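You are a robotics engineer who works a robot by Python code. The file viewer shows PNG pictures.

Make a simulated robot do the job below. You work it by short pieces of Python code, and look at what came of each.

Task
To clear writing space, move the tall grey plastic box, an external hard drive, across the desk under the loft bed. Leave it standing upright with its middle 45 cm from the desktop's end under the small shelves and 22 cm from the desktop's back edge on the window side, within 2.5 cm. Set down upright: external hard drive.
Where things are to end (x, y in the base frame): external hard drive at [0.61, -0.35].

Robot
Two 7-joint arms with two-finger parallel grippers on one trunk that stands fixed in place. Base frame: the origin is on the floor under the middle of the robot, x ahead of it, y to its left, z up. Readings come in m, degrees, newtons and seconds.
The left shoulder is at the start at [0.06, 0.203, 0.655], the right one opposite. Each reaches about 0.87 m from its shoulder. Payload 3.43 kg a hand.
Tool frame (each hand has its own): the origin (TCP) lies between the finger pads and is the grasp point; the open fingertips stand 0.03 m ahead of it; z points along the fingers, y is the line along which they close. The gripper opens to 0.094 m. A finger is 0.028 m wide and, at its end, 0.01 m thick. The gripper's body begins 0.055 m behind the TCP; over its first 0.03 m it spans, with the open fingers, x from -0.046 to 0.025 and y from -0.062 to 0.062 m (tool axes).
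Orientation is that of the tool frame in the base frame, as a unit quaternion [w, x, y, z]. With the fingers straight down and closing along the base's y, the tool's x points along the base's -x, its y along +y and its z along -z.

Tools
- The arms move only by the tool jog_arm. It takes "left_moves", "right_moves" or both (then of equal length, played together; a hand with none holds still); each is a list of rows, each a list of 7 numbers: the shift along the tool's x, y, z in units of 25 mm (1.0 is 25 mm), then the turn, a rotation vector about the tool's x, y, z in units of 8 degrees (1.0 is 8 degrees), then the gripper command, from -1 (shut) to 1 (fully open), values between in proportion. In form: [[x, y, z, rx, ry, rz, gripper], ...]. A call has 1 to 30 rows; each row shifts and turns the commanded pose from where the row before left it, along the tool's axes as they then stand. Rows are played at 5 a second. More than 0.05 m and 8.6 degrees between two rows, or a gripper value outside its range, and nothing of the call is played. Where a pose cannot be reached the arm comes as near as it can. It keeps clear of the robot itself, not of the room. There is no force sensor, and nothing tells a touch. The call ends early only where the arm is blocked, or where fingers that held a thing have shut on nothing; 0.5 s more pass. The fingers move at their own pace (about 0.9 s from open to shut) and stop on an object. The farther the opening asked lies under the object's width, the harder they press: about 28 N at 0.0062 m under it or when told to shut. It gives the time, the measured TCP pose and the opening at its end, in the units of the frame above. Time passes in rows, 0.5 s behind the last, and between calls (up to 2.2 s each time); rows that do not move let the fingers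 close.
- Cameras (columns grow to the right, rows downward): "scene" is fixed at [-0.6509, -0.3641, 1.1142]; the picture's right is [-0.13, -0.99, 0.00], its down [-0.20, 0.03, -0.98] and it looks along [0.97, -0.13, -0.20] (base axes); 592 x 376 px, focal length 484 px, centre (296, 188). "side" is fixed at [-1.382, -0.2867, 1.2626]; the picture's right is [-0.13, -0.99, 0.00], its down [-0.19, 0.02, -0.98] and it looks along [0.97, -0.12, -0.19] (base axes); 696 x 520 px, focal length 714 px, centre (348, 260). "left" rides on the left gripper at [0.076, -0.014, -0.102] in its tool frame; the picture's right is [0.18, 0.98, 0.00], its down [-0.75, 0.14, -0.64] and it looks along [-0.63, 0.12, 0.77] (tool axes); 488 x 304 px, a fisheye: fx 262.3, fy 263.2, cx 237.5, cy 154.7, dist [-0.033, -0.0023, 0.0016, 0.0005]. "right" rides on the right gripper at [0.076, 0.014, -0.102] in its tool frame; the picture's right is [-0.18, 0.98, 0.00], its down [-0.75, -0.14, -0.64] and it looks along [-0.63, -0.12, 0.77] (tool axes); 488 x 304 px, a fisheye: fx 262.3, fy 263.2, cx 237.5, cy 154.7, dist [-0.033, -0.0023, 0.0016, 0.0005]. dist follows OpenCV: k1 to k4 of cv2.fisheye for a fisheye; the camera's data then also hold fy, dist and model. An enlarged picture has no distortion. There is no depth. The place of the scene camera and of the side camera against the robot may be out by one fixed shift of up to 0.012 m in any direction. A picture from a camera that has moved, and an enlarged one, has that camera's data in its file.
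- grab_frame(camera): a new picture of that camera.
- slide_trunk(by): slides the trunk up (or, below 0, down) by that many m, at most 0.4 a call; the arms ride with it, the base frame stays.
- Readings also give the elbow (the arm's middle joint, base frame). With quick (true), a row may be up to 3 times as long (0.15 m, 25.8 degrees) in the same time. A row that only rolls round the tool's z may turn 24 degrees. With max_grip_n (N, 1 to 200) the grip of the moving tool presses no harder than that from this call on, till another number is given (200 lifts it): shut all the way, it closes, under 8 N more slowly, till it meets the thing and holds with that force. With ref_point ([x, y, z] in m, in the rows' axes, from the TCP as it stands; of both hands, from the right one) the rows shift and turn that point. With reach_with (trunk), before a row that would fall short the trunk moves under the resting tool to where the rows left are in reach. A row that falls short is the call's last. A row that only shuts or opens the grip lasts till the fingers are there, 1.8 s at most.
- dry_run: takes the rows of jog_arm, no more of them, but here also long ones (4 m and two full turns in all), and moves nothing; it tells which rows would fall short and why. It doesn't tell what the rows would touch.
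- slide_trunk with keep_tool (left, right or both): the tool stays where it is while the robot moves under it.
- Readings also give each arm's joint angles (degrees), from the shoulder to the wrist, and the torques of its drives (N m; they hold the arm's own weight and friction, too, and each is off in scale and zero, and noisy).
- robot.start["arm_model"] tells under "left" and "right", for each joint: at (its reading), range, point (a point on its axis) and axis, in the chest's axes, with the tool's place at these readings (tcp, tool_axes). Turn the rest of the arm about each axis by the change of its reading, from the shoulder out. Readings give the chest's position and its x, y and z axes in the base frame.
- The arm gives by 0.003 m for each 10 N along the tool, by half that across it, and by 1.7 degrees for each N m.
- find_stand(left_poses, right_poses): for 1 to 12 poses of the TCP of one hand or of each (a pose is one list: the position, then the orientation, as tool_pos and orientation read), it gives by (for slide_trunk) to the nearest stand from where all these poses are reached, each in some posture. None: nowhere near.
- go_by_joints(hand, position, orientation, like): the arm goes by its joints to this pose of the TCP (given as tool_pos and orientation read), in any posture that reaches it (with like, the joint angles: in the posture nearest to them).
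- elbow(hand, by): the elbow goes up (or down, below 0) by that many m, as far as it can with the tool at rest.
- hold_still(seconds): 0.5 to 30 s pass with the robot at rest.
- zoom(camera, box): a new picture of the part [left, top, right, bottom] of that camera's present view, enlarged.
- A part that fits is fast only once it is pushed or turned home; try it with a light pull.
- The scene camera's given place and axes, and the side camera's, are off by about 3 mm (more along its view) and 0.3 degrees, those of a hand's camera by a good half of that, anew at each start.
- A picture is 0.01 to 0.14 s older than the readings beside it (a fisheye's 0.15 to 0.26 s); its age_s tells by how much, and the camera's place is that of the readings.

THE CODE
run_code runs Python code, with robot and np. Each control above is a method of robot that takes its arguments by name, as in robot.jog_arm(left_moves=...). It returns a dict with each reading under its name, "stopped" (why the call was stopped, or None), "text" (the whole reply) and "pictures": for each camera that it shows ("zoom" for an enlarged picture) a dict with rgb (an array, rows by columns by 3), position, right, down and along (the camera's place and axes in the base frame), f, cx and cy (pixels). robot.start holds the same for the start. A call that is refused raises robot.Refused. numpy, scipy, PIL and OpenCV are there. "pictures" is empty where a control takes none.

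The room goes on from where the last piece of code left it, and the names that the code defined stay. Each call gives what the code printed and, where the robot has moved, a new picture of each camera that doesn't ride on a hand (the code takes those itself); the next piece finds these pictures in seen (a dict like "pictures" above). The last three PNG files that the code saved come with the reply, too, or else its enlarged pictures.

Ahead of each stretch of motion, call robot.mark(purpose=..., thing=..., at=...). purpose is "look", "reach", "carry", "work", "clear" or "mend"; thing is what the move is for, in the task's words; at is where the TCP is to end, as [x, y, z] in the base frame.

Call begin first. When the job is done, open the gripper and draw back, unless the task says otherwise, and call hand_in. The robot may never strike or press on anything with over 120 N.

Request:
begin()

```text
The code runs in /workdir/runs/start0.
t: 0.0
left_tool_pos: [0.311, -0.0293, 0.95]
left_orientation: [-0.001, 0.0, 1.0, 0.0]
left_opening: 0.094
left_joint angles: [-64.6, 21.0, -11.7, 60.4, -8.5, 114.9, 50.7]
left_joint torques: [-2.8, -6.25, 0.98, -6.65, 0.16, -0.09, -0.2]
left_elbow: [0.136, 0.181, 0.9921]
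right_tool_pos: [0.0668, -0.4894, 0.9488]
right_orientation: [-0.001, 0.0, 1.0, 0.0]
right_opening: 0.0939
right_joint angles: [84.0, -24.9, -0.7, 72.2, -2.3, 112.7, -86.0]
right_joint torques: [0.2, -4.04, -0.11, -6.99, 0.03, 0.02, -0.01]
right_elbow: [0.0485, -0.2126, 1.0006]
trunk travel left (down, up): [-0.21, 0.04]
chest position: [0.0013, -0.001, 0.6532]
chest axes: [[1.0, 0.0002, -0.0009], [-0.0002, 1.0, 0.001], [0.0009, -0.001, 1.0]]
at 0 s; pictures: scene, side
```

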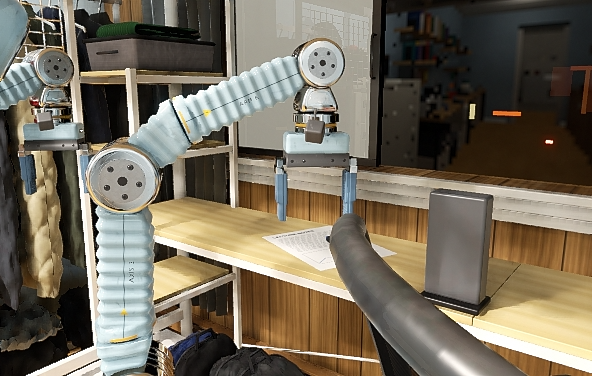

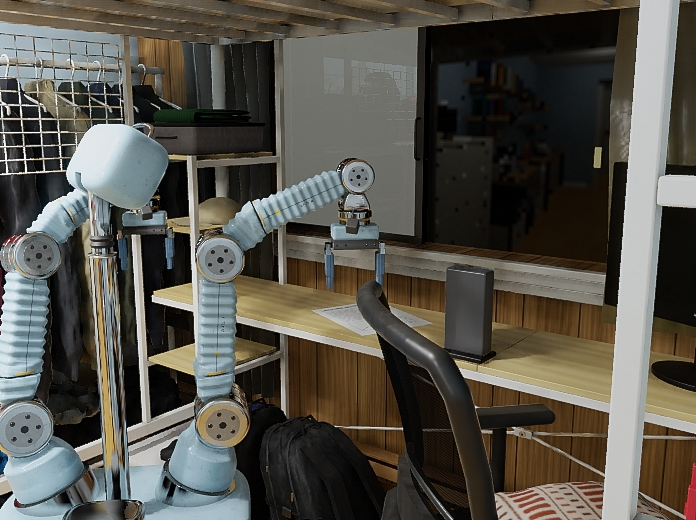

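```python
import numpy as np, cv2
from PIL import Image
print(robot.start.keys())
print(robot.start['arm_model'])
for k,v in robot.start['pictures'].items():
    print(k,{a:b for a,b in v.items() if a!='rgb'})
z1=robot.zoom(camera='scene',box=[400,170,520,330])
z2=robot.zoom(camera='side',box=[420,250,520,380])
print(z1['text'])
for z in (z1,z2):
    print({a:(b if a!='rgb' else b.shape) for a,b in z['pictures']['zoom'].items()})
r=robot.grab_frame(camera='right')
print({a:(b if a!='rgb' else b.shape) for a,b in r['pictures']['right'].items()})
Image.fromarray(z1['pictures']['zoom']['rgb']).save('a.png')
Image.fromarray(z2['pictures']['zoom']['rgb']).save('b.png')
Image.fromarray(r['pictures']['right']['rgb']).resize((976,608)).save('c.png')
```

```text
dict_keys(['stopped', 'text', 't', 'left_tool_pos', 'left_orientation', 'left_opening', 'left_joint angles', 'left_joint torques', 'left_elbow', 'right_tool_pos', 'right_orientation', 'right_opening', 'right_joint angles', 'right_joint torques', 'right_elbow', 'trunk travel left (down, up)', 'chest position', 'chest axes', 'pictures', 'arm_model'])
{'left': {'at': [-64.65, 21.03, -11.67, 60.42, -8.49, 114.89, 50.68], 'range': [[-129.0, 129.0], [-84.0, 118.0], [-147.0, 147.0], [2.0, 147.0], [-164.0, 164.0], [-115.0, 115.0], [-172.0, 172.0]], 'point': [[0.0595, 0.1478, -0.1511], [0.0594, 0.2035, 0.0009], [0.0751, 0.2052, 0.1026], [0.1328, 0.1794, 0.3373], [0.1856, 0.1235, 0.4128], [0.3094, -0.0274, 0.5038], [0.3094, -0.0275, 0.4338]], 'axis': [[-0.0009, 0.3439, 0.939], [0.9038, 0.4021, -0.1464], [-0.1528, -0.0165, -0.9881], [0.8043, 0.5789, -0.134], [-0.5748, 0.7009, -0.4224], [0.7733, 0.634, -0.0002], [-0.0009, 0.0014, 1.0]], 'slides': [False, False, False, False, False, False, False], 'tcp': [0.3096, -0.0277, 0.2988], 'tool_axes':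 [[-1.0, -0.0006, -0.0009], [-0.0006, 1.0, -0.0014], [0.0009, -0.0014, -1.0]]}, 'right': {'at': [84.02, -24.89, -0.73, 72.21, -2.28, 112.68, -85.99], 'range': [[-129.0, 129.0], [-84.0, 118.0], [-147.0, 147.0], [2.0, 147.0], [-164.0, 164.0], [-115.0, 115.0], [-172.0, 172.0]], 'point': [[0.0595, -0.1468, -0.1508], [0.0594, -0.2021, 0.0013], [0.0548, -0.1936, 0.1038], [0.047, -0.2098, 0.3462], [0.0511, -0.2891, 0.419], [0.0649, -0.4873, 0.5023], [0.065, -0.4874, 0.4323]], 'axis': [[0.0009, 0.3419, -0.9397], [0.9945, 0.0978, 0.0365], [-0.0447, 0.0831, 0.9955], [0.9957, 0.0852, 0.0376], [0.0641, -0.92, 0.3867], [0.9976, 0.0699, 0.0009], [0.0009, -0.0011, -1.0]], 'slides': [False, False, False, False, False, False, False], 'tcp': [0.0651, -0.4875, 0.2973], 'tool_axes': [[-1.0, 0.0, -0.0009], [0.0, 1.0, -0.0011], [0.0009, -0.0011, -1.0]]}}
scene {'position': array([-0.6509, -0.3641,  1.1142]), 'right': array([-0.1318, -0.9913,  0.    ]), 'down': array([-0.1972,  0.0262, -0.98  ]), 'along': array([ 0.9715, -0.1291, -0.199 ]), 'f': 483.7, 'cx': 296.0, 'cy': 188.0, 'age_s': 0.042}
right {'position': array([-0.0079, -0.4753,  1.0515]), 'right': array([0.1833, 0.983 , 0.0024]), 'down': array([ 0.7535, -0.1421,  0.6419]), 'along': array([ 0.6314, -0.1159, -0.7668]), 'f': 262.3, 'cx': 237.5, 'cy': 154.7, 'fy': 263.2, 'dist': array([-0.033 , -0.0023,  0.0016,  0.0005]), 'model': 'fisheye', 'age_s': 0.231}
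left {'position': array([ 0.2361, -0.0445,  1.0532]), 'right': array([-0.1835,  0.9831,  0.002 ]), 'down': array([0.7551, 0.1396, 0.6406]), 'along': array([ 0.6294,  0.1189, -0.7679]), 'f': 262.3, 'cx': 237.5, 'cy': 154.7, 'fy': 263.2, 'dist': array([-0.033 , -0.0023,  0.0016,  0.0005]), 'model': 'fisheye', 'age_s': 0.227}
side {'position': array([-1.382 , -0.2867,  1.2626]), 'right': array([-0.127 , -0.9919,  0.    ]), 'down': array([-0.1902,  0.0243, -0.9815]), 'along': array([ 0.9735, -0.1246, -0.1917]), 'f': 714.3, 'cx': 348.0, 'cy': 260.0, 'age_s': 0.019}
2.35 times; it has an f, cx and cy of its own
{'position': array([-0.6509, -0.3641,  1.1142]), 'right': array([-0.1318, -0.9913,  0.    ]), 'down': array([-0.1972,  0.0262, -0.98  ]), 'along': array([ 0.9715, -0.1291, -0.199 ]), 'f': 1136.6, 'cx': -89.4, 'cy': 42.3, 'age_s': 0.042, 'rgb': (376, 592, 3)}
{'position': array([-1.382 , -0.2867,  1.2626]), 'right': array([-0.127 , -0.9919,  0.    ]), 'down': array([-0.1902,  0.0243, -0.9815]), 'along': array([ 0.9735, -0.1246, -0.1917]), 'f': 2857.4, 'cx': -140.0, 'cy': 40.0, 'age_s': 0.019, 'rgb': (520, 696, 3)}
{'position': array([-0.0079, -0.4753,  1.0515]), 'right': array([0.1833, 0.983 , 0.0024]), 'down': array([ 0.7535, -0.1421,  0.6419]), 'along': array([ 0.6314, -0.1159, -0.7668]), 'f': 262.3, 'cx': 237.5, 'cy': 154.7, 'fy': 263.2, 'dist': array([-0.033 , -0.0023,  0.0016,  0.0005]), 'model': 'fisheye', 'age_s': 0.231, 'rgb': (304, 488, 3)}
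at 0 s; pictures: a.png, b.png, c.png
```

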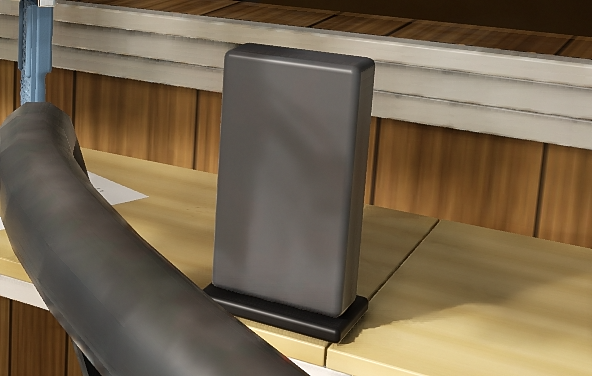

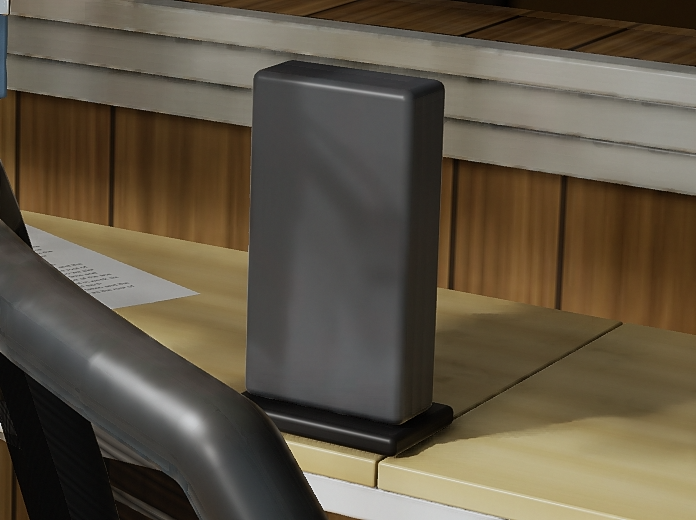

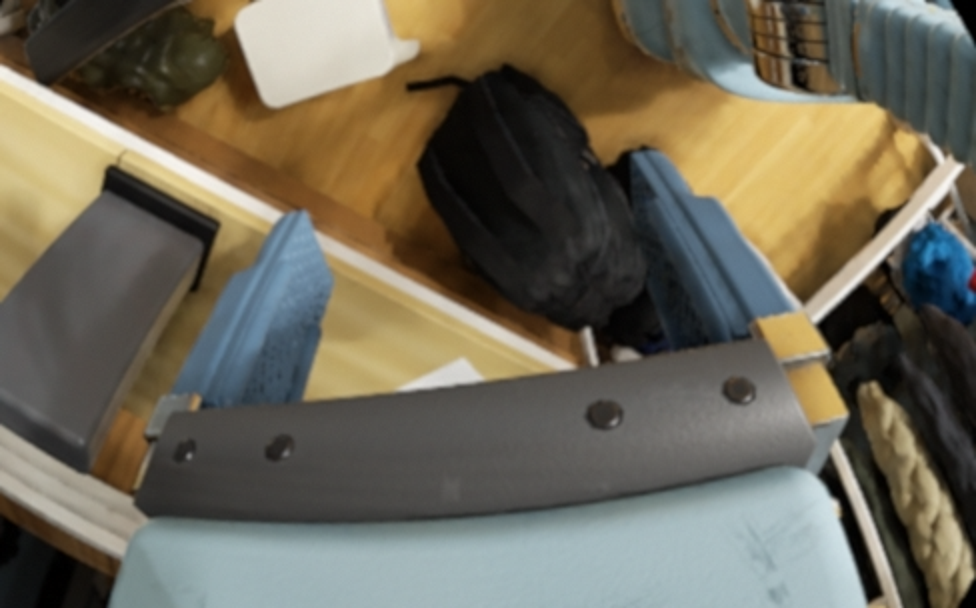

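```python
P0=robot.start['pictures']
Z1=z1['pictures']['zoom'];Z2=z2['pictures']['zoom'];R0=r['pictures']['right']
def ray(c,u,v):
    if c.get('model')=='fisheye':
        K=np.array([[c['f'],0,c['cx']],[0,c['fy'],c['cy']],[0,0,1]])
        p=cv2.fisheye.undistortPoints(np.array([[[u,v]]],float),K,np.array(c['dist'],float))[0,0]
    else:
        p=np.array([(u-c['cx'])/c['f'],(v-c['cy'])/c.get('fy',c['f'])])
    d=c['right']*p[0]+c['down']*p[1]+c['along']
    return np.array(c['position']),d/np.linalg.norm(d)
def proj(c,X):
    X=np.atleast_2d(X)-c['position']
    Y=np.stack([X@c['right'],X@c['down'],X@c['along']],1)
    if c.get('model')=='fisheye':
        rr=np.hypot(Y[:,0],Y[:,1]);th=np.arctan2(rr,Y[:,2]);k=c['dist']
        td=th*(1+k[0]*th**2+k[1]*th**4+k[2]*th**6+k[3]*th**8)
        return np.stack([c['f']*td*Y[:,0]/rr+c['cx'],c['fy']*td*Y[:,1]/rr+c['cy']],1)
    return np.stack([c['f']*Y[:,0]/Y[:,2]+c['cx'],c.get('fy',c['f'])*Y[:,1]/Y[:,2]+c['cy']],1)
def tri(*obs):
    A=np.zeros((3,3));b=np.zeros(3);rs=[]
    for c,u,v in obs:
        o,d=ray(c,u,v);M=np.eye(3)-np.outer(d,d);A+=M;b+=M@o;rs.append((o,M))
    X=np.linalg.solve(A,b)
    return X.round(4),[round(float(np.linalg.norm(M@(X-o))),4) for o,M in rs]
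def onz(c,u,v,z):
    o,d=ray(c,u,v);return (o+d*(z-o[2])/d[2]).round(4)
def zoom(cam,box,name=None,scale=1):
    c=robot.zoom(camera=cam,box=box)['pictures']['zoom']
    if name:
        im=Image.fromarray(c['rgb'])
        if scale!=1: im=im.resize((im.width*scale,im.height*scale),Image.LANCZOS)
        im.save(name)
    return c
ZR=zoom('right',[0,60,160,260],'a.png',2)
print({a:(b if a!='rgb' else b.shape) for a,b in ZR.items()})
Image.fromarray(P0['left']['rgb']).resize((976,608),Image.LANCZOS).save('b.png')
ZS=zoom('side',[130,230,450,420],'c.png',2)
```

```text
{'position': array([-0.0079, -0.4753,  1.0515]), 'right': array([0.1833, 0.983 , 0.0024]), 'down': array([ 0.7535, -0.1421,  0.6419]), 'along': array([ 0.6314, -0.1159, -0.7668]), 'f': 389.8, 'cx': 597.1, 'cy': 228.0, 'age_s': 0.231, 'rgb': (488, 488, 3)}
at 0 s; pictures: a.png, b.png, c.png
```

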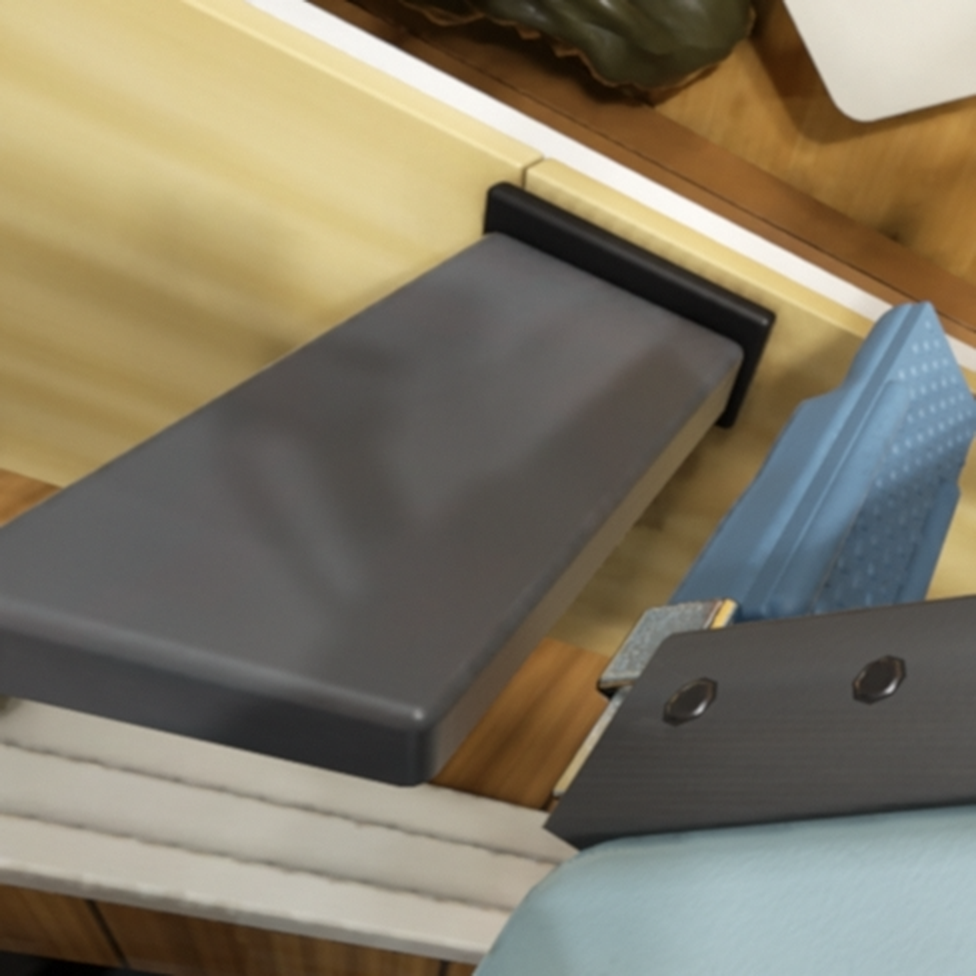

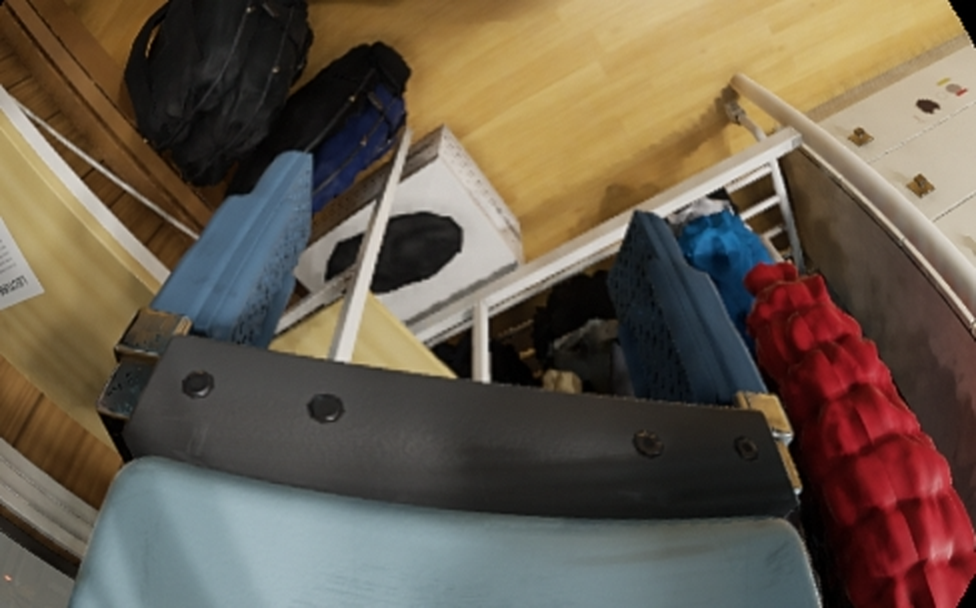

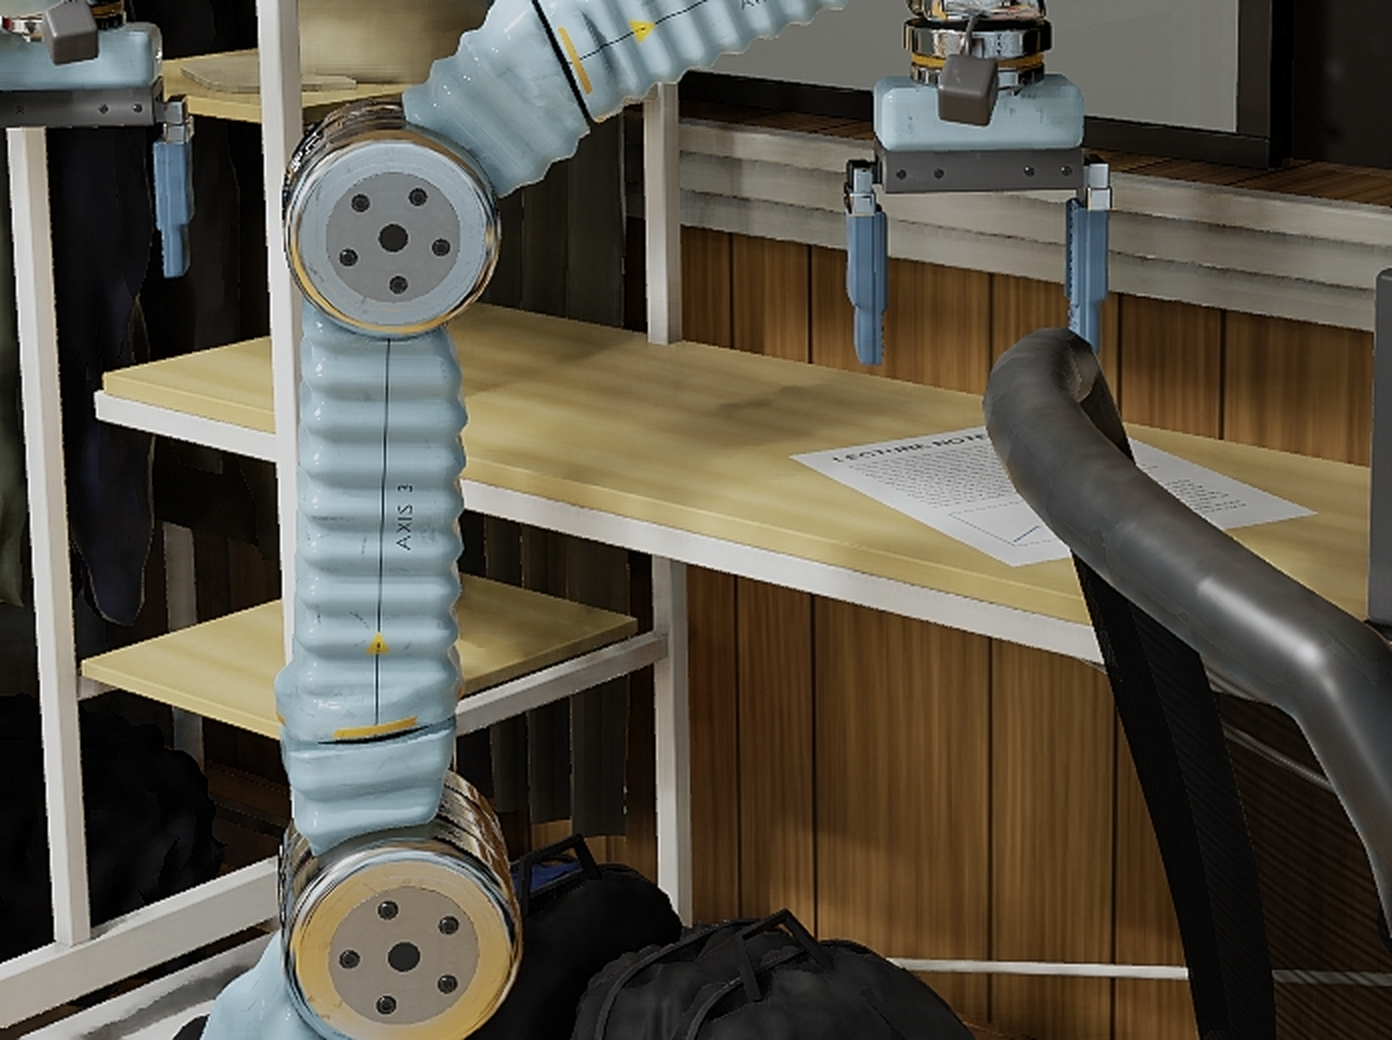

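```python
print('seam top front',tri((ZR,263,83.5),(Z1,326,346),(Z2,379,460)))
print('seam bottom front',tri((ZR,272,78.5),(Z1,325,366),(Z2,377,487)))
print('top front left',tri((ZR,210,357),(Z1,227,54),(Z2,257,75)))
print('body bottom front right',tri((ZR,246,117),(Z1,337,316),(Z2,398,424)))
print('body bottom front left',tri((ZR,371,173),(Z1,213,285),(Z2,247,391)))
print('foot bottom front right',tri((ZR,252,91),(Z1,337,343),(Z2,394,455)))
print('paper front',tri((R0,464/2,358/2),(ZS,1012/2,566/2)))
L0=P0['left']
print('paper left',tri((L0,44/2,292/2),(ZS,790/2,456/2)))
print(proj(P0['scene'],[0.61,-0.35,0.72]),proj(P0['side'],[0.61,-0.35,0.72]))
```

```text
seam top front (array([ 0.0523, -0.7551,  0.7409]), [0.0003, 0.001, 0.0007])
seam bottom front (array([ 0.0527, -0.7559,  0.726 ]), [0.0015, 0.0003, 0.0019])
top front left (array([ 0.1321, -0.7035,  0.9392]), [0.0007, 0.0006, 0.0006])
body bottom front right (array([ 0.0701, -0.772 ,  0.7554]), [0.0016, 0.0002, 0.0017])
body bottom front left (array([ 0.1364, -0.7044,  0.7548]), [0.0008, 0.0006, 0.0012])
foot bottom front right (array([ 0.0555, -0.7652,  0.7422]), [0.001, 0.0001, 0.001])
paper front (array([ 0.2991, -0.5399,  0.7401]), [0.0014, 0.0014])
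paper left (array([ 0.5493, -0.4311,  0.7411]), [0.0004, 0.0004])
[[229.04703222 239.29725366]] [[281.76408222 312.98452946]]
at 0 s; pictures: none, as the robot has not moved
```

```python
zd=0.741
A=zoom('scene',[415,180,505,250]);B=zoom('scene',[415,255,505,325])
def box(c,yaw,w,t,z0,z1):
    u=np.array([np.cos(np.radians(yaw)),np.sin(np.radians(yaw)),0]);n=np.array([u[1],-u[0],0])
    V=np.array([np.array([c[0],c[1],z])+a*w/2*u+b*t/2*n for z in (z0,z1) for a,b in ((-1,-1),(1,-1),(1,1),(-1,1))])
    E=[(0,1),(1,2),(2,3),(3,0),(4,5),(5,6),(6,7),(7,4),(0,4),(1,5),(2,6),(3,7)]
    return [(V[i],V[j]) for i,j in E]
def draw(c,segs,name,s=2,col=(255,0,0)):
    im=cv2.resize(c['rgb'],None,fx=s,fy=s,interpolation=cv2.INTER_CUBIC).copy()
    for a,b in segs:
        p=proj(c,np.linspace(a,b,12))*s
        cv2.polylines(im,[np.round(p*16).astype(np.int32)],False,col,1,cv2.LINE_AA,4)
    Image.fromarray(im).save(name)
for nm,c,u,v,z in [('top back left',ZR,207,392,0.941),('top back left',Z2,293,60,0.941),('top back right',Z2,444,82,0.941),('top front right',Z2,410,97,0.941),
   ('foot fl',ZR,387,158,0.75),('foot bl',ZR,366,214,0.75),('foot fr',ZR,244,96,0.75),('foot br',Z2,453,410,0.75),('foot br',Z1,368,301,0.75),('seam back',Z2,622,323,zd),('seam back',Z1,440,219,zd),
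   ('desk front left corner',ZS,104/2,374/2,zd),('desk back',ZS,500/2,308/2,zd),('desk back',ZS,980/2,395/2,zd),('desk back',ZS,1360/2,465/2,zd),('desk end',ZS,268/2,337/2,zd),('post',ZS,665/2,345/2,zd),('paper r',ZS,1318/2,513/2,zd)]:
    print(nm,onz(c,u,v,z))
cen=[0.1155,-0.7525];yaw=45.5
segs=box(cen,yaw,0.104,0.04,0.753,0.942)+box(cen,yaw,0.11,0.066,zd,0.753)
draw(ZR,segs,'a.png');draw(Z1,segs,'b.png');draw(Z2,segs,'c.png')
```

```text
top back left [ 0.1615 -0.732   0.941 ]
top back left [ 0.1613 -0.7317  0.941 ]
top back right [ 0.092  -0.7968  0.941 ]
top front right [ 0.0568 -0.7662  0.941 ]
foot fl [ 0.1277 -0.687   0.75  ]
foot bl [ 0.181  -0.7396  0.75  ]
foot fr [ 0.0564 -0.7682  0.75  ]
foot br [ 0.1013 -0.813   0.75  ]
foot br [ 0.1029 -0.8146  0.75  ]
seam back [ 0.2804 -0.9849  0.741 ]
seam back [ 0.2832 -0.9873  0.741 ]
desk front left corner [0.8376 0.0374 0.741 ]
desk back [ 1.0242 -0.2404  0.741 ]
desk back [ 0.6966 -0.575   0.741 ]
desk back [ 0.4831 -0.7897  0.741 ]
desk end [ 0.9434 -0.0687  0.741 ]
post [ 0.8788 -0.3638  0.741 ]
paper r [ 0.3794 -0.7366  0.741 ]
at 0 s; pictures: a.png, b.png, c.png
```

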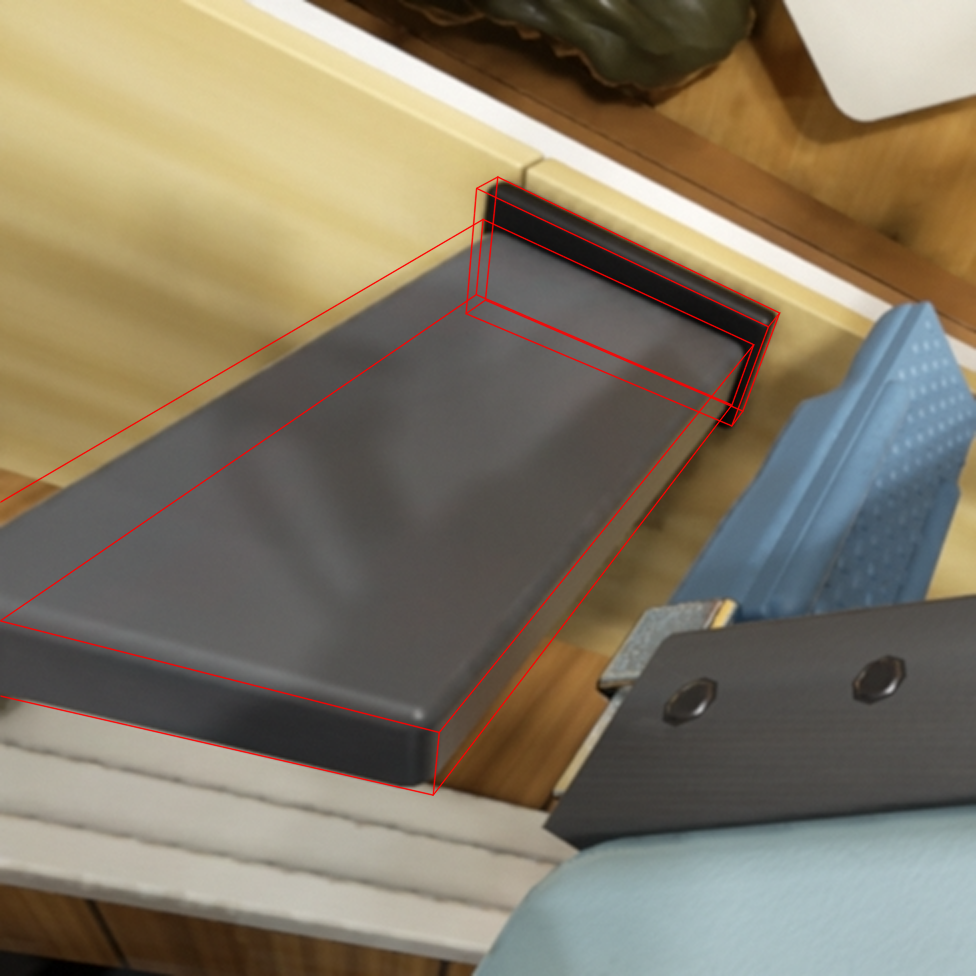

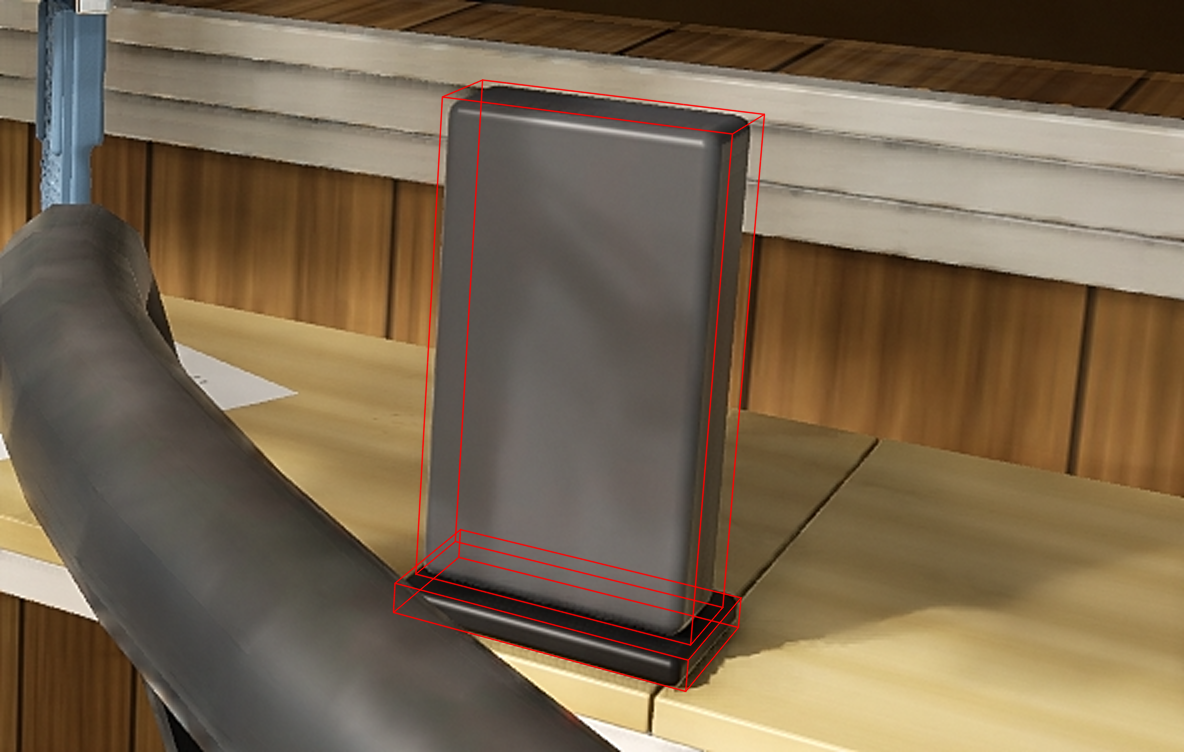

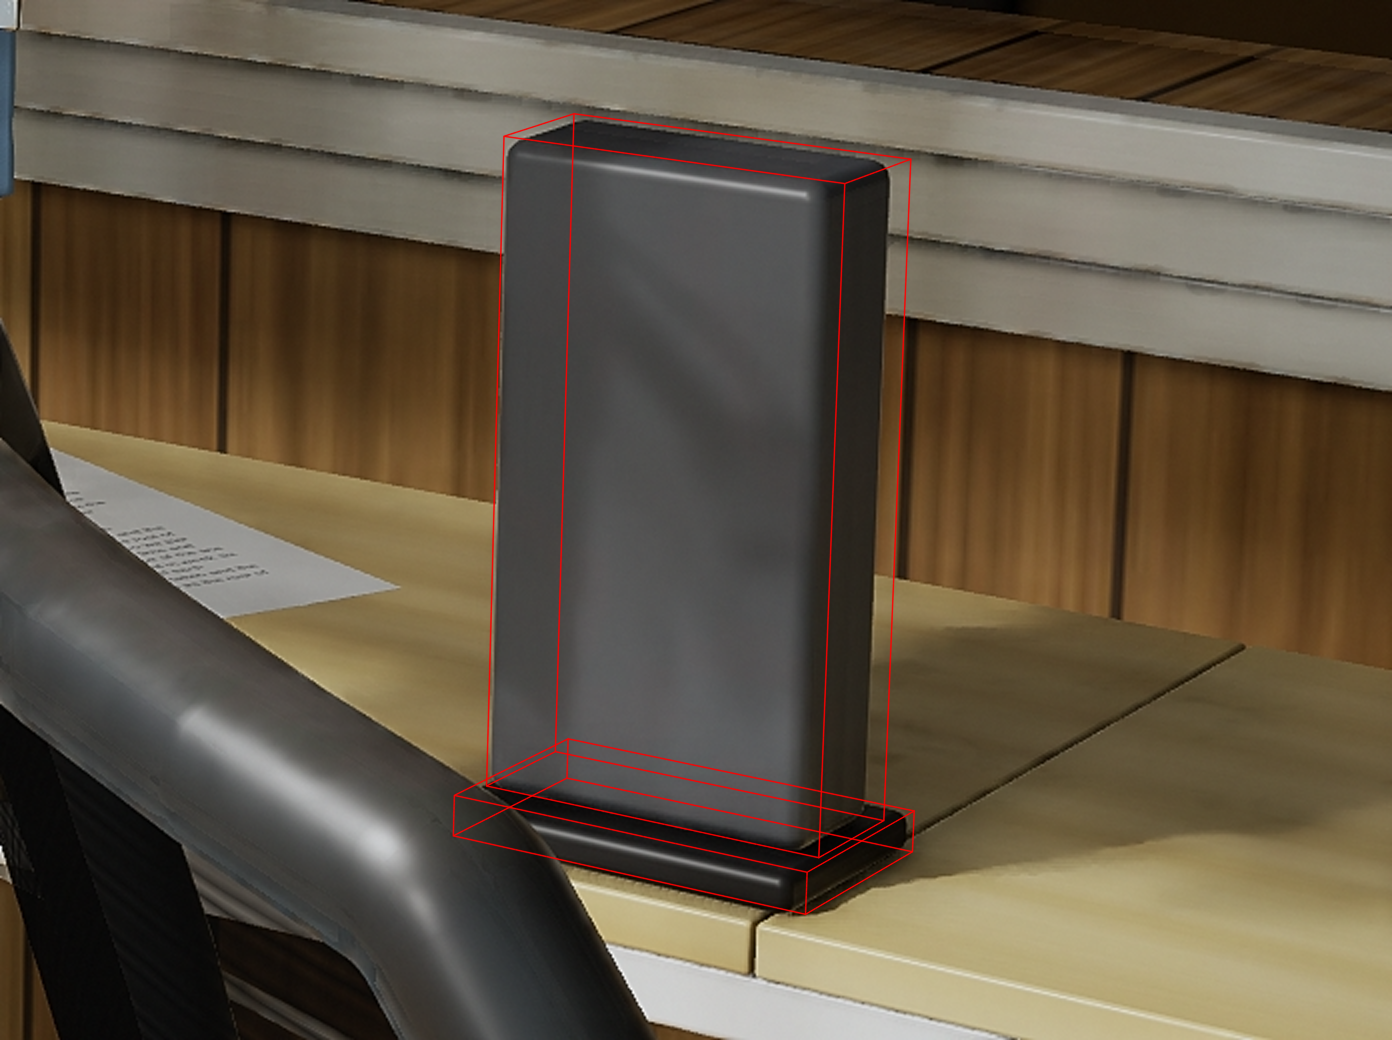

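```python
from scipy.spatial.transform import Rotation as Rot, Slerp
S0=P0['scene'];D0=P0['side']
print('front post top',tri((S0,131,70),(D0,192,157)))
print('front post at desk', onz(ZS,287/2,440/2,zd))
print('chair top',tri((S0,348,214),(D0,371,281)))
def q2R(q): return Rot.from_quat([q[1],q[2],q[3],q[0]])
def R2q(R):
    q=R.as_quat();return [q[3],q[0],q[1],q[2]]
Rdown=q2R([0,0,1,0])
def ori(yaw,tilt): return Rot.from_euler('z',yaw,degrees=True)*Rdown*Rot.from_euler('y',tilt,degrees=True)
def rows_from(p,R,poses,g):
    rows=[]
    for i,(p2,R2) in enumerate(poses):
        d=R.inv().apply(p2-p)/0.025;w=np.degrees((R.inv()*R2).as_rotvec())/8
        gi=g[i] if hasattr(g,'__len__') else g
        rows.append([float(x) for x in (*d,*w,gi)]);p,R=p2,R2
    return rows
def ease(n):
    t=np.arange(1,n+1)/n;return (1-np.cos(np.pi*t))/2
def bez(P,s):
    P=[np.array(p,float) for p in P]
    while len(P)>1: P=[a*(1-s)+b*s for a,b in zip(P[:-1],P[1:])]
    return P[0]
yaw=45.3;tilt=55
U=np.array([np.cos(np.radians(yaw)),np.sin(np.radians(yaw)),0]);N=np.array([U[1],-U[0],0]);Zv=np.array([0,0,1.])
cen=np.array([0.1168,-0.7518,0])
Rg=ori(yaw,tilt);print(Rg.as_matrix().T.round(3))
pg=cen+0.008*U+Zv*0.916
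zt=Rg.apply([0,0,1]);ppre=pg-0.105*zt
p0=np.array(robot.start['right_tool_pos']);Rs=q2R(robot.start['right_orientation'])
sl=Slerp([0,1],Rot.concatenate([Rs,Rg]))
app=[(bez([p0,ppre-0.035*zt-0.04*N,ppre],s),sl(s)) for s in ease(15)]
rows_app=rows_from(p0,Rs,app,1)
print(pg,ppre,np.abs(np.array(rows_app)).max(0))
d=robot.dry_run(right_moves=rows_app);print(d['text'])
goal=np.array([0.61,-0.35,0])
Rp=ori(yaw+90,tilt);pp=goal-0.008*N+Zv*0.916
poses=[(ppre,Rg),(pg,Rg),(pg+0.04*Zv,Rg)]+[(pg*(1-s)+pp*s+0.04*Zv,ori(yaw+90*s,tilt)) for s in np.linspace(0.125,1,8)]+[(pp,Rp),(pp-0.11*Rp.apply([0,0,1]),Rp)]
d=robot.dry_run(right_moves=rows_from(p0,Rs,poses,1));print(d)
print(robot.find_stand(right_poses=[[*(cen+Zv*0.91),*R2q(ori(yaw,0))]])['text'])
```

```text
front post top (array([ 0.6776, -0.1103,  1.1632]), [0.0013, 0.0013])
front post at desk [ 0.6332 -0.1071  0.741 ]
chair top (array([-0.1702, -0.4828,  0.9859]), [0.0006, 0.0006])
[[-0.403 -0.408  0.819]
 [-0.711  0.703  0.   ]
 [-0.576 -0.582 -0.574]]
[ 0.12242716 -0.7461136   0.916     ] [ 0.18292681 -0.68497706  0.97622553] [0.45722987 1.01091013 0.24898216 0.28410878 0.67824141 0.54443792
 1.        ]
right hand would fall short: row 8, 9, 10 (row 8: joint 1, 6 at its end (1 is at the shoulder); short by 0.014 m and 4.0 degrees; another posture of the arm reaches the last pose; with reach_with the robot looks for a place from which the rows are in reach)
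{'stopped': None, 'text': 'every row is in reach', 'every row is in reach': '', 'pictures': {}}
by: None
at 0 s; pictures: scene, side
```

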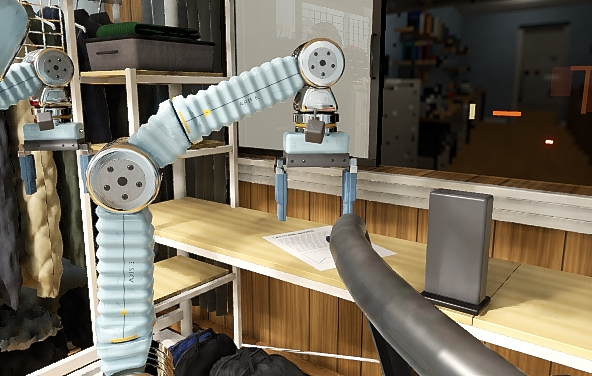

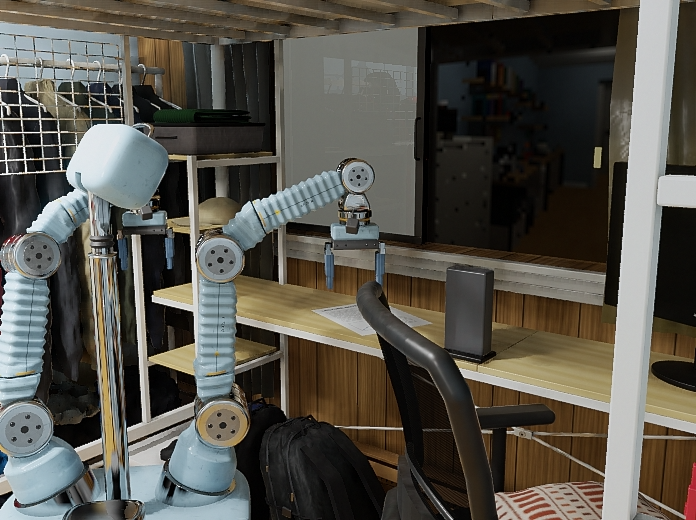

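```python
M=robot.start['arm_model']['right'];CH=np.array(robot.start['chest position'])
at=np.array(M['at']);rng=np.array(M['range']);PT=np.array(M['point']);AX=np.array(M['axis']);AX/=np.linalg.norm(AX,axis=1)[:,None]
def fk(q):
    R=np.eye(3);t=np.zeros(3);ps=[];ax=[]
    for i in range(7):
        ps.append(R@PT[i]+t+CH);ax.append(R@AX[i])
        Ri=Rot.from_rotvec(AX[i]*np.radians(q[i]-at[i])).as_matrix()
        t=R@(PT[i]-Ri@PT[i])+t;R=R@Ri
    return R@np.array(M['tcp'])+t+CH,Rot.from_matrix(R@np.array(M['tool_axes']).T),np.array(ps),np.array(ax)
def ik(q,p,R,avoid=0.0):
    q=np.array(q,float)
    for it in range(30):
        pc,Rc,ps,ax=fk(q)
        e=np.r_[p-pc,0.2*(R*Rc.inv()).as_rotvec()]
        J=np.vstack([np.cross(ax,pc-ps).T,0.2*ax.T])
        Jp=J.T@np.linalg.inv(J@J.T+1e-5*np.eye(6))
        dq=Jp@e
        if it<3:
            x=(q-rng.mean(1))/(np.diff(rng)[:,0]/2)
            dq+=(np.eye(7)-Jp@J)@(-avoid*x**7)
        q=np.clip(q+np.degrees(dq),rng[:,0],rng[:,1])
        if it>3 and np.linalg.norm(e)<1e-5:break
    return q,np.linalg.norm(e)
def sim(q,poses,avoid=0.0,pr=True):
    out=[]
    for p,R in poses:
        q,e=ik(q,p,R,avoid);ps=fk(q)[2];out.append(q)
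        if pr:print(p.round(3),q.round(0),round(e,4),'el',ps[3].round(2),'wr',ps[5].round(2))
    return np.array(out)
np.set_printoptions(suppress=True,linewidth=200)
q0=robot.start['right_joint angles']
for tl,dep,off in ((55,0.025,0.008),(80,0.04,0.007)):
    print('tilt',tl)
    Rg_=ori(yaw,tl);pg_=cen+off*U+Zv*(0.941-dep);z_=Rg_.apply([0,0,1]);pre_=pg_-0.10*z_
    sl=Slerp([0,1],Rot.concatenate([Rs,Rg_]))
    pp_=goal-off*N+Zv*(0.941-dep)
    ps_=[(bez([p0,pre_],s),sl(s)) for s in np.linspace(0.1,1,10)]+[(pre_*(1-s)+pg_*s,Rg_) for s in (0.5,1)]+[(pg_*(1-s)+pp_*s+0.04*Zv,ori(yaw+90*s,tl)) for s in np.linspace(0,1,9)]+[(pp_,ori(yaw+90,tl)),(pp_-0.11*ori(yaw+90,tl).apply([0,0,1]),ori(yaw+90,tl))]
    sim(q0,ps_,0.03)
```

```text
tilt 55
[ 0.078 -0.509  0.951] [ 84. -22.   4.  70.  -8. 111. -87.] 0.0 el [ 0.05 -0.23  1.  ] wr [ 0.1  -0.5   1.16]
[ 0.089 -0.529  0.954] [ 84. -20.  10.  67. -14. 110. -88.] 0.0 el [ 0.06 -0.24  1.  ] wr [ 0.13 -0.51  1.15]
[ 0.101 -0.549  0.956] [ 84. -17.  15.  65. -21. 109. -90.] 0.0 el [ 0.06 -0.26  1.  ] wr [ 0.15 -0.52  1.15]
[ 0.112 -0.569  0.959] [ 84. -14.  20.  62. -28. 108. -91.] 0.0 el [ 0.07 -0.27  0.99] wr [ 0.18 -0.53  1.15]
[ 0.123 -0.589  0.961] [ 84. -11.  26.  60. -36. 107. -93.] 0.0 el [ 0.07 -0.29  0.99] wr [ 0.2  -0.54  1.14]
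[ 0.135 -0.608  0.964] [ 84.  -8.  31.  59. -44. 107. -94.] 0.0 el [ 0.08 -0.3   0.98] wr [ 0.23 -0.54  1.13]
[ 0.146 -0.628  0.966] [ 83.  -5.  35.  58. -53. 106. -96.] 0.0 el [ 0.08 -0.32  0.98] wr [ 0.25 -0.55  1.13]
[ 0.157 -0.648  0.968] [ 81.  -2.  39.  57. -61. 105. -99.] 0.0 el [ 0.09 -0.33  0.97] wr [ 0.27 -0.56  1.11]
[ 0.169 -0.668  0.971] [  79.    1.   41.   56.  -69.  103. -101.] 0.0 el [ 0.09 -0.35  0.97] wr [ 0.28 -0.56  1.1 ]
[ 0.18  -0.688  0.973] [  77.    4.   43.   56.  -77.  101. -104.] 0.0 el [ 0.1  -0.36  0.96] wr [ 0.3  -0.57  1.09]
[ 0.151 -0.717  0.945] [  84.    2.   39.   62.  -70.   92. -103.] 0.0 el [ 0.09 -0.36  0.96] wr [ 0.27 -0.6   1.06]
[ 0.122 -0.746  0.916] [  89.    2.   35.   65.  -66.   83. -103.] 0.0 el [ 0.08 -0.36  0.96] wr [ 0.24 -0.63  1.03]
[ 0.122 -0.746  0.956] [  86.    5.   37.   53.  -70.   90. -110.] 0.0 el [ 0.09 -0.37  0.95] wr [ 0.24 -0.63  1.07]
[ 0.183 -0.696  0.956] [  87.   -5.   40.   68.  -63.   83. -108.] 0.0 el [ 0.08 -0.32  0.98] wr [ 0.28 -0.56  1.07]
[ 0.243 -0.646  0.956] [  83.  -11.   43.   76.  -60.   79. -109.] 0.0 el [ 0.08 -0.28  0.99] wr [ 0.31 -0.49  1.07]
[ 0.303 -0.595  0.956] [  79.  -14.   48.   81.  -58.   77. -109.] 0.0 el [ 0.08 -0.26  0.99] wr [ 0.34 -0.43  1.07]
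[ 0.363 -0.545  0.956] [  76.  -13.   57.   82.  -60.   77. -109.] 0.0 el [ 0.08 -0.26  0.99] wr [ 0.36 -0.38  1.07]
[ 0.424 -0.495  0.956] [  75.   -7.   71.   81.  -65.   80. -108.] 0.0 el [ 0.09 -0.28  0.99] wr [ 0.39 -0.33  1.07]
[ 0.484 -0.445  0.956] [  33.    5.   47.   78.  -76.   87. -108.] 0.0 el [ 0.12 -0.33  0.97] wr [ 0.42 -0.29  1.07]
[ 0.544 -0.395  0.956] [  26.   13.   51.   73.  -82.   87. -112.] 0.0 el [ 0.16 -0.33  0.96] wr [ 0.45 -0.26  1.07]
[ 0.604 -0.344  0.956] [  18.   23.   54.   65.  -87.   86. -118.] 0.0 el [ 0.21 -0.33  0.94] wr [ 0.48 -0.23  1.07]
[ 0.604 -0.344  0.916] [  23.   21.   54.   75.  -86.   81. -111.] 0.0 el [ 0.2  -0.34  0.94] wr [ 0.48 -0.23  1.03]
[ 0.54  -0.281  0.979] [  15.   15.   57.   74.  -83.   93. -112.] 0.0 el [ 0.18 -0.31  0.96] wr [ 0.42 -0.16  1.1 ]
tilt 80
[ 0.079 -0.508  0.946] [ 85. -23.   6.  72. -10. 109. -86.] 0.0 el [ 0.06 -0.22  1.  ] wr [ 0.11 -0.5   1.15]
[ 0.092 -0.527  0.943] [ 86. -22.  13.  73. -18. 106. -86.] 0.0 el [ 0.06 -0.23  1.  ] wr [ 0.14 -0.5   1.14]
[ 0.104 -0.546  0.94 ] [ 87. -20.  20.  74. -26. 103. -86.] 0.0 el [ 0.07 -0.24  1.  ] wr [ 0.18 -0.51  1.13]
[ 0.116 -0.564  0.937] [ 88. -19.  26.  75. -35. 100. -85.] 0.0 el [ 0.07 -0.24  1.  ] wr [ 0.21 -0.51  1.11]
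[ 0.129 -0.583  0.934] [ 89. -17.  32.  77. -44.  98. -84.] 0.0 el [ 0.08 -0.25  1.  ] wr [ 0.24 -0.51  1.09]
[ 0.141 -0.602  0.931] [ 90. -14.  37.  79. -53.  96. -83.] 0.0 el [ 0.08 -0.27  0.99] wr [ 0.27 -0.51  1.07]
[ 0.154 -0.621  0.927] [ 91. -12.  42.  81. -62.  95. -81.] 0.0 el [ 0.09 -0.28  0.99] wr [ 0.29 -0.52  1.04]
[ 0.166 -0.639  0.924] [ 91.  -9.  47.  84. -72.  94. -80.] 0.0 el [ 0.09 -0.29  0.99] wr [ 0.31 -0.52  1.01]
[ 0.179 -0.658  0.921] [ 92.  -6.  50.  87. -82.  94. -79.] 0.0 el [ 0.09 -0.31  0.98] wr [ 0.32 -0.53  0.98]
[ 0.191 -0.677  0.918] [ 92.  -2.  52.  89. -93.  94. -79.] 0.0 el [ 0.09 -0.33  0.97] wr [ 0.33 -0.53  0.95]
[ 0.156 -0.712  0.91 ] [ 95.  -3.  48.  89. -92.  86. -79.] 0.0 el [ 0.09 -0.33  0.97] wr [ 0.3  -0.57  0.95]
[ 0.122 -0.747  0.901] [ 98.  -1.  43.  87. -93.  79. -79.] 0.0 el [ 0.08 -0.34  0.97] wr [ 0.26 -0.6   0.94]
[ 0.122 -0.747  0.941] [ 97.  -1.  44.  80. -92.  80. -86.] 0.0 el [ 0.08 -0.34  0.97] wr [ 0.26 -0.6   0.98]
[ 0.182 -0.697  0.941] [ 96. -11.  45.  91. -87.  72. -84.] 0.0 el [ 0.09 -0.28  0.99] wr [ 0.29 -0.53  0.98]
[ 0.243 -0.646  0.941] [ 91. -18.  47.  99. -85.  68. -83.] 0.0 el [ 0.09 -0.24  1.  ] wr [ 0.32 -0.46  0.98]
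[ 0.303 -0.596  0.941] [ 86. -22.  51. 103. -83.  65. -83.] 0.0 el [ 0.08 -0.21  1.  ] wr [ 0.34 -0.4   0.98]
[ 0.363 -0.546  0.941] [ 82. -22.  57. 104. -84.  63. -83.] 0.0 el [ 0.08 -0.21  1.  ] wr [ 0.36 -0.34  0.98]
[ 0.424 -0.496  0.941] [ 81. -20.  66. 104. -85.  62. -83.] 0.0 el [ 0.08 -0.21  1.  ] wr [ 0.38 -0.3   0.98]
[ 0.484 -0.446  0.941] [ 86. -16.  80. 101. -88.  61. -84.] 0.0 el [ 0.09 -0.23  1.  ] wr [ 0.41 -0.26  0.98]
[ 0.545 -0.395  0.941] [100. -16. 100.  97. -89.  56. -85.] 0.0 el [ 0.11 -0.23  0.99] wr [ 0.43 -0.23  0.98]
[ 0.605 -0.345  0.941] [111. -22. 109.  91. -84.  44. -88.] 0.0 el [ 0.14 -0.2   0.99] wr [ 0.46 -0.2   0.98]
[ 0.605 -0.345  0.901] [111. -24. 107.  98. -90.  41. -77.] 0.0 el [ 0.15 -0.19  0.99] wr [ 0.46 -0.2   0.94]
[ 0.528 -0.269  0.92 ] [ 82. -15.  99. 108. -90.  61. -79.] 0.0 el [ 0.08 -0.22  1.  ] wr [ 0.38 -0.13  0.96]
at 0 s; pictures: none, as the robot has not moved
```

```python
def hand_pts(op=0.094):
    f=[[x,s*(op/2+t),z] for x in (-0.014,0,0.014) for s in (-1,1) for t in (0,0.012) for z in np.linspace(-0.055,0.03,10)]
    b=[[x,y,z] for x in np.linspace(-0.046,0.025,15) for y in np.linspace(-0.062,0.062,9) for z in (-0.055,-0.085)]
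    return np.array(f),np.array(b)
def dist_box(P,c,Ux,Nx):
    d=P-np.array([c[0],c[1],0.841]);l=np.abs(np.stack([d@Ux,d@Nx,d[:,2]],1))-[0.049,0.02,0.1]
    return np.linalg.norm(np.maximum(l,0),axis=1).min()
F,Bd=hand_pts()
tilt=60;dep=0.027;off=0.009
Rg=ori(yaw,tilt);zt=Rg.apply([0,0,1]);pg=cen+off*U+Zv*(0.941-dep);ppre=pg-0.10*zt
sl=Slerp([0,1],Rot.concatenate([Rs,Rg]))
app=[(bez([p0,ppre],s),sl(s)) for s in ease(15)]
ins=[(bez([ppre,pg],s),Rg) for s in ease(8)]
for p,R in app+ins: print(p.round(3),round(dist_box(p+R.apply(F),cen,U,N),3),round(dist_box(p+R.apply(Bd),cen,U,N),3))
rows_app=rows_from(p0,Rs,app,1)
print(np.linalg.norm(np.array(rows_app)[:,3:6],axis=1).max()*8)
print(robot.dry_run(right_moves=rows_from(p0,Rs,app+ins,1))['text'])
Rp=ori(yaw+90,tilt);pp=goal-off*N+Zv*pg[2]
car=[(pg*(1-s)+pp*s+0.04*Zv,ori(yaw+90*s,tilt)) for s in np.linspace(0,1,12)]
print(robot.dry_run(right_moves=rows_from(p0,Rs,app+[(pg,Rg)]+car+[(pp,Rp),(pp-0.11*Rp.apply([0,0,1]),Rp)],1))['text'])
```

```text
[ 0.068 -0.492  0.949] 0.162 0.164
[ 0.072 -0.498  0.949] 0.155 0.159
[ 0.078 -0.508  0.95 ] 0.143 0.152
[ 0.086 -0.522  0.951] 0.127 0.142
[ 0.096 -0.538  0.953] 0.108 0.131
[ 0.107 -0.557  0.954] 0.088 0.12
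[ 0.119 -0.576  0.956] 0.064 0.11
[ 0.132 -0.597  0.957] 0.04 0.105
[ 0.144 -0.617  0.959] 0.024 0.105
[ 0.155 -0.635  0.96 ] 0.023 0.107
[ 0.165 -0.652  0.961] 0.023 0.108
[ 0.173 -0.665  0.963] 0.024 0.108
[ 0.179 -0.675  0.963] 0.029 0.108
[ 0.183 -0.682  0.964] 0.033 0.107
[ 0.184 -0.684  0.964] 0.035 0.107
[ 0.182 -0.686  0.962] 0.033 0.103
[ 0.175 -0.693  0.957] 0.028 0.092
[ 0.165 -0.703  0.949] 0.027 0.076
[ 0.154 -0.715  0.939] 0.027 0.057
[ 0.142 -0.726  0.929] 0.027 0.038
[ 0.132 -0.736  0.921] 0.027 0.022
[ 0.125 -0.743  0.916] 0.027 0.011
[ 0.123 -0.745  0.914] 0.027 0.007
7.714018159470766
every row is in reach
every row is in reach
at 0 s; pictures: scene, side
```

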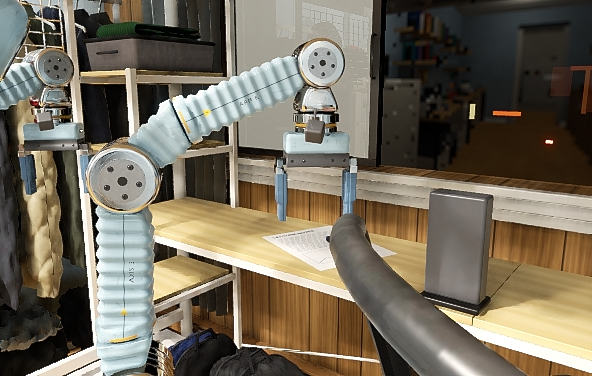

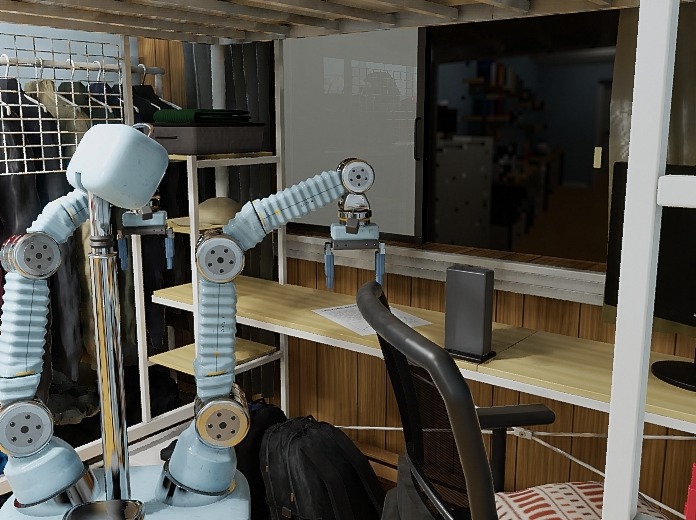

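```python
robot.mark(purpose='reach',thing='external hard drive',at=[float(x) for x in pg])
res=robot.jog_arm(right_moves=rows_app);print(res['text'])
pc,Rc=app[-1]
H=robot.grab_frame(camera='right')['pictures']['right']
segs=box(cen,yaw,0.098,0.04,0.753,0.941)+box(cen,yaw,0.106,0.066,zd,0.753)
draw(H,segs,'a.png',2)
Zs=zoom('side',[340,160,560,380]);draw(Zs,segs,'b.png',2)
```

```text
t: 4.3
left_tool_pos: [0.3111, -0.029, 0.9497]
left_orientation: [-0.001, 0.0, 1.0, 0.001]
left_opening: 0.094
left_joint angles: [-64.7, 20.9, -11.7, 60.6, -8.5, 114.9, 50.7]
left_joint torques: [-2.65, -5.97, 0.9, -6.54, 0.16, -0.08, -0.19]
left_elbow: [0.1323, 0.1807, 0.9931]
right_tool_pos: [0.1821, -0.6819, 0.9655]
right_orientation: [-0.461, -0.331, 0.801, -0.191]
right_opening: 0.0939
right_joint angles: [75.6, 0.8, 38.9, 63.7, -77.8, 98.5, -99.7]
right_joint torques: [-1.23, -8.52, 1.69, -7.48, -1.2, -0.21, -0.02]
right_elbow: [0.0928, -0.3432, 0.9651]
right joints allow a turn about the tool's z of: [270.0, -70.0]
trunk travel left (down, up): [-0.21, 0.04]
chest position: [0.0016, -0.0013, 0.6532]
chest axes: [[1.0, 0.0, -0.0013], [0.0, 1.0, 0.0015], [0.0013, -0.0015, 1.0]]
at 4 s; pictures: scene, side, a.png, b.png
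```

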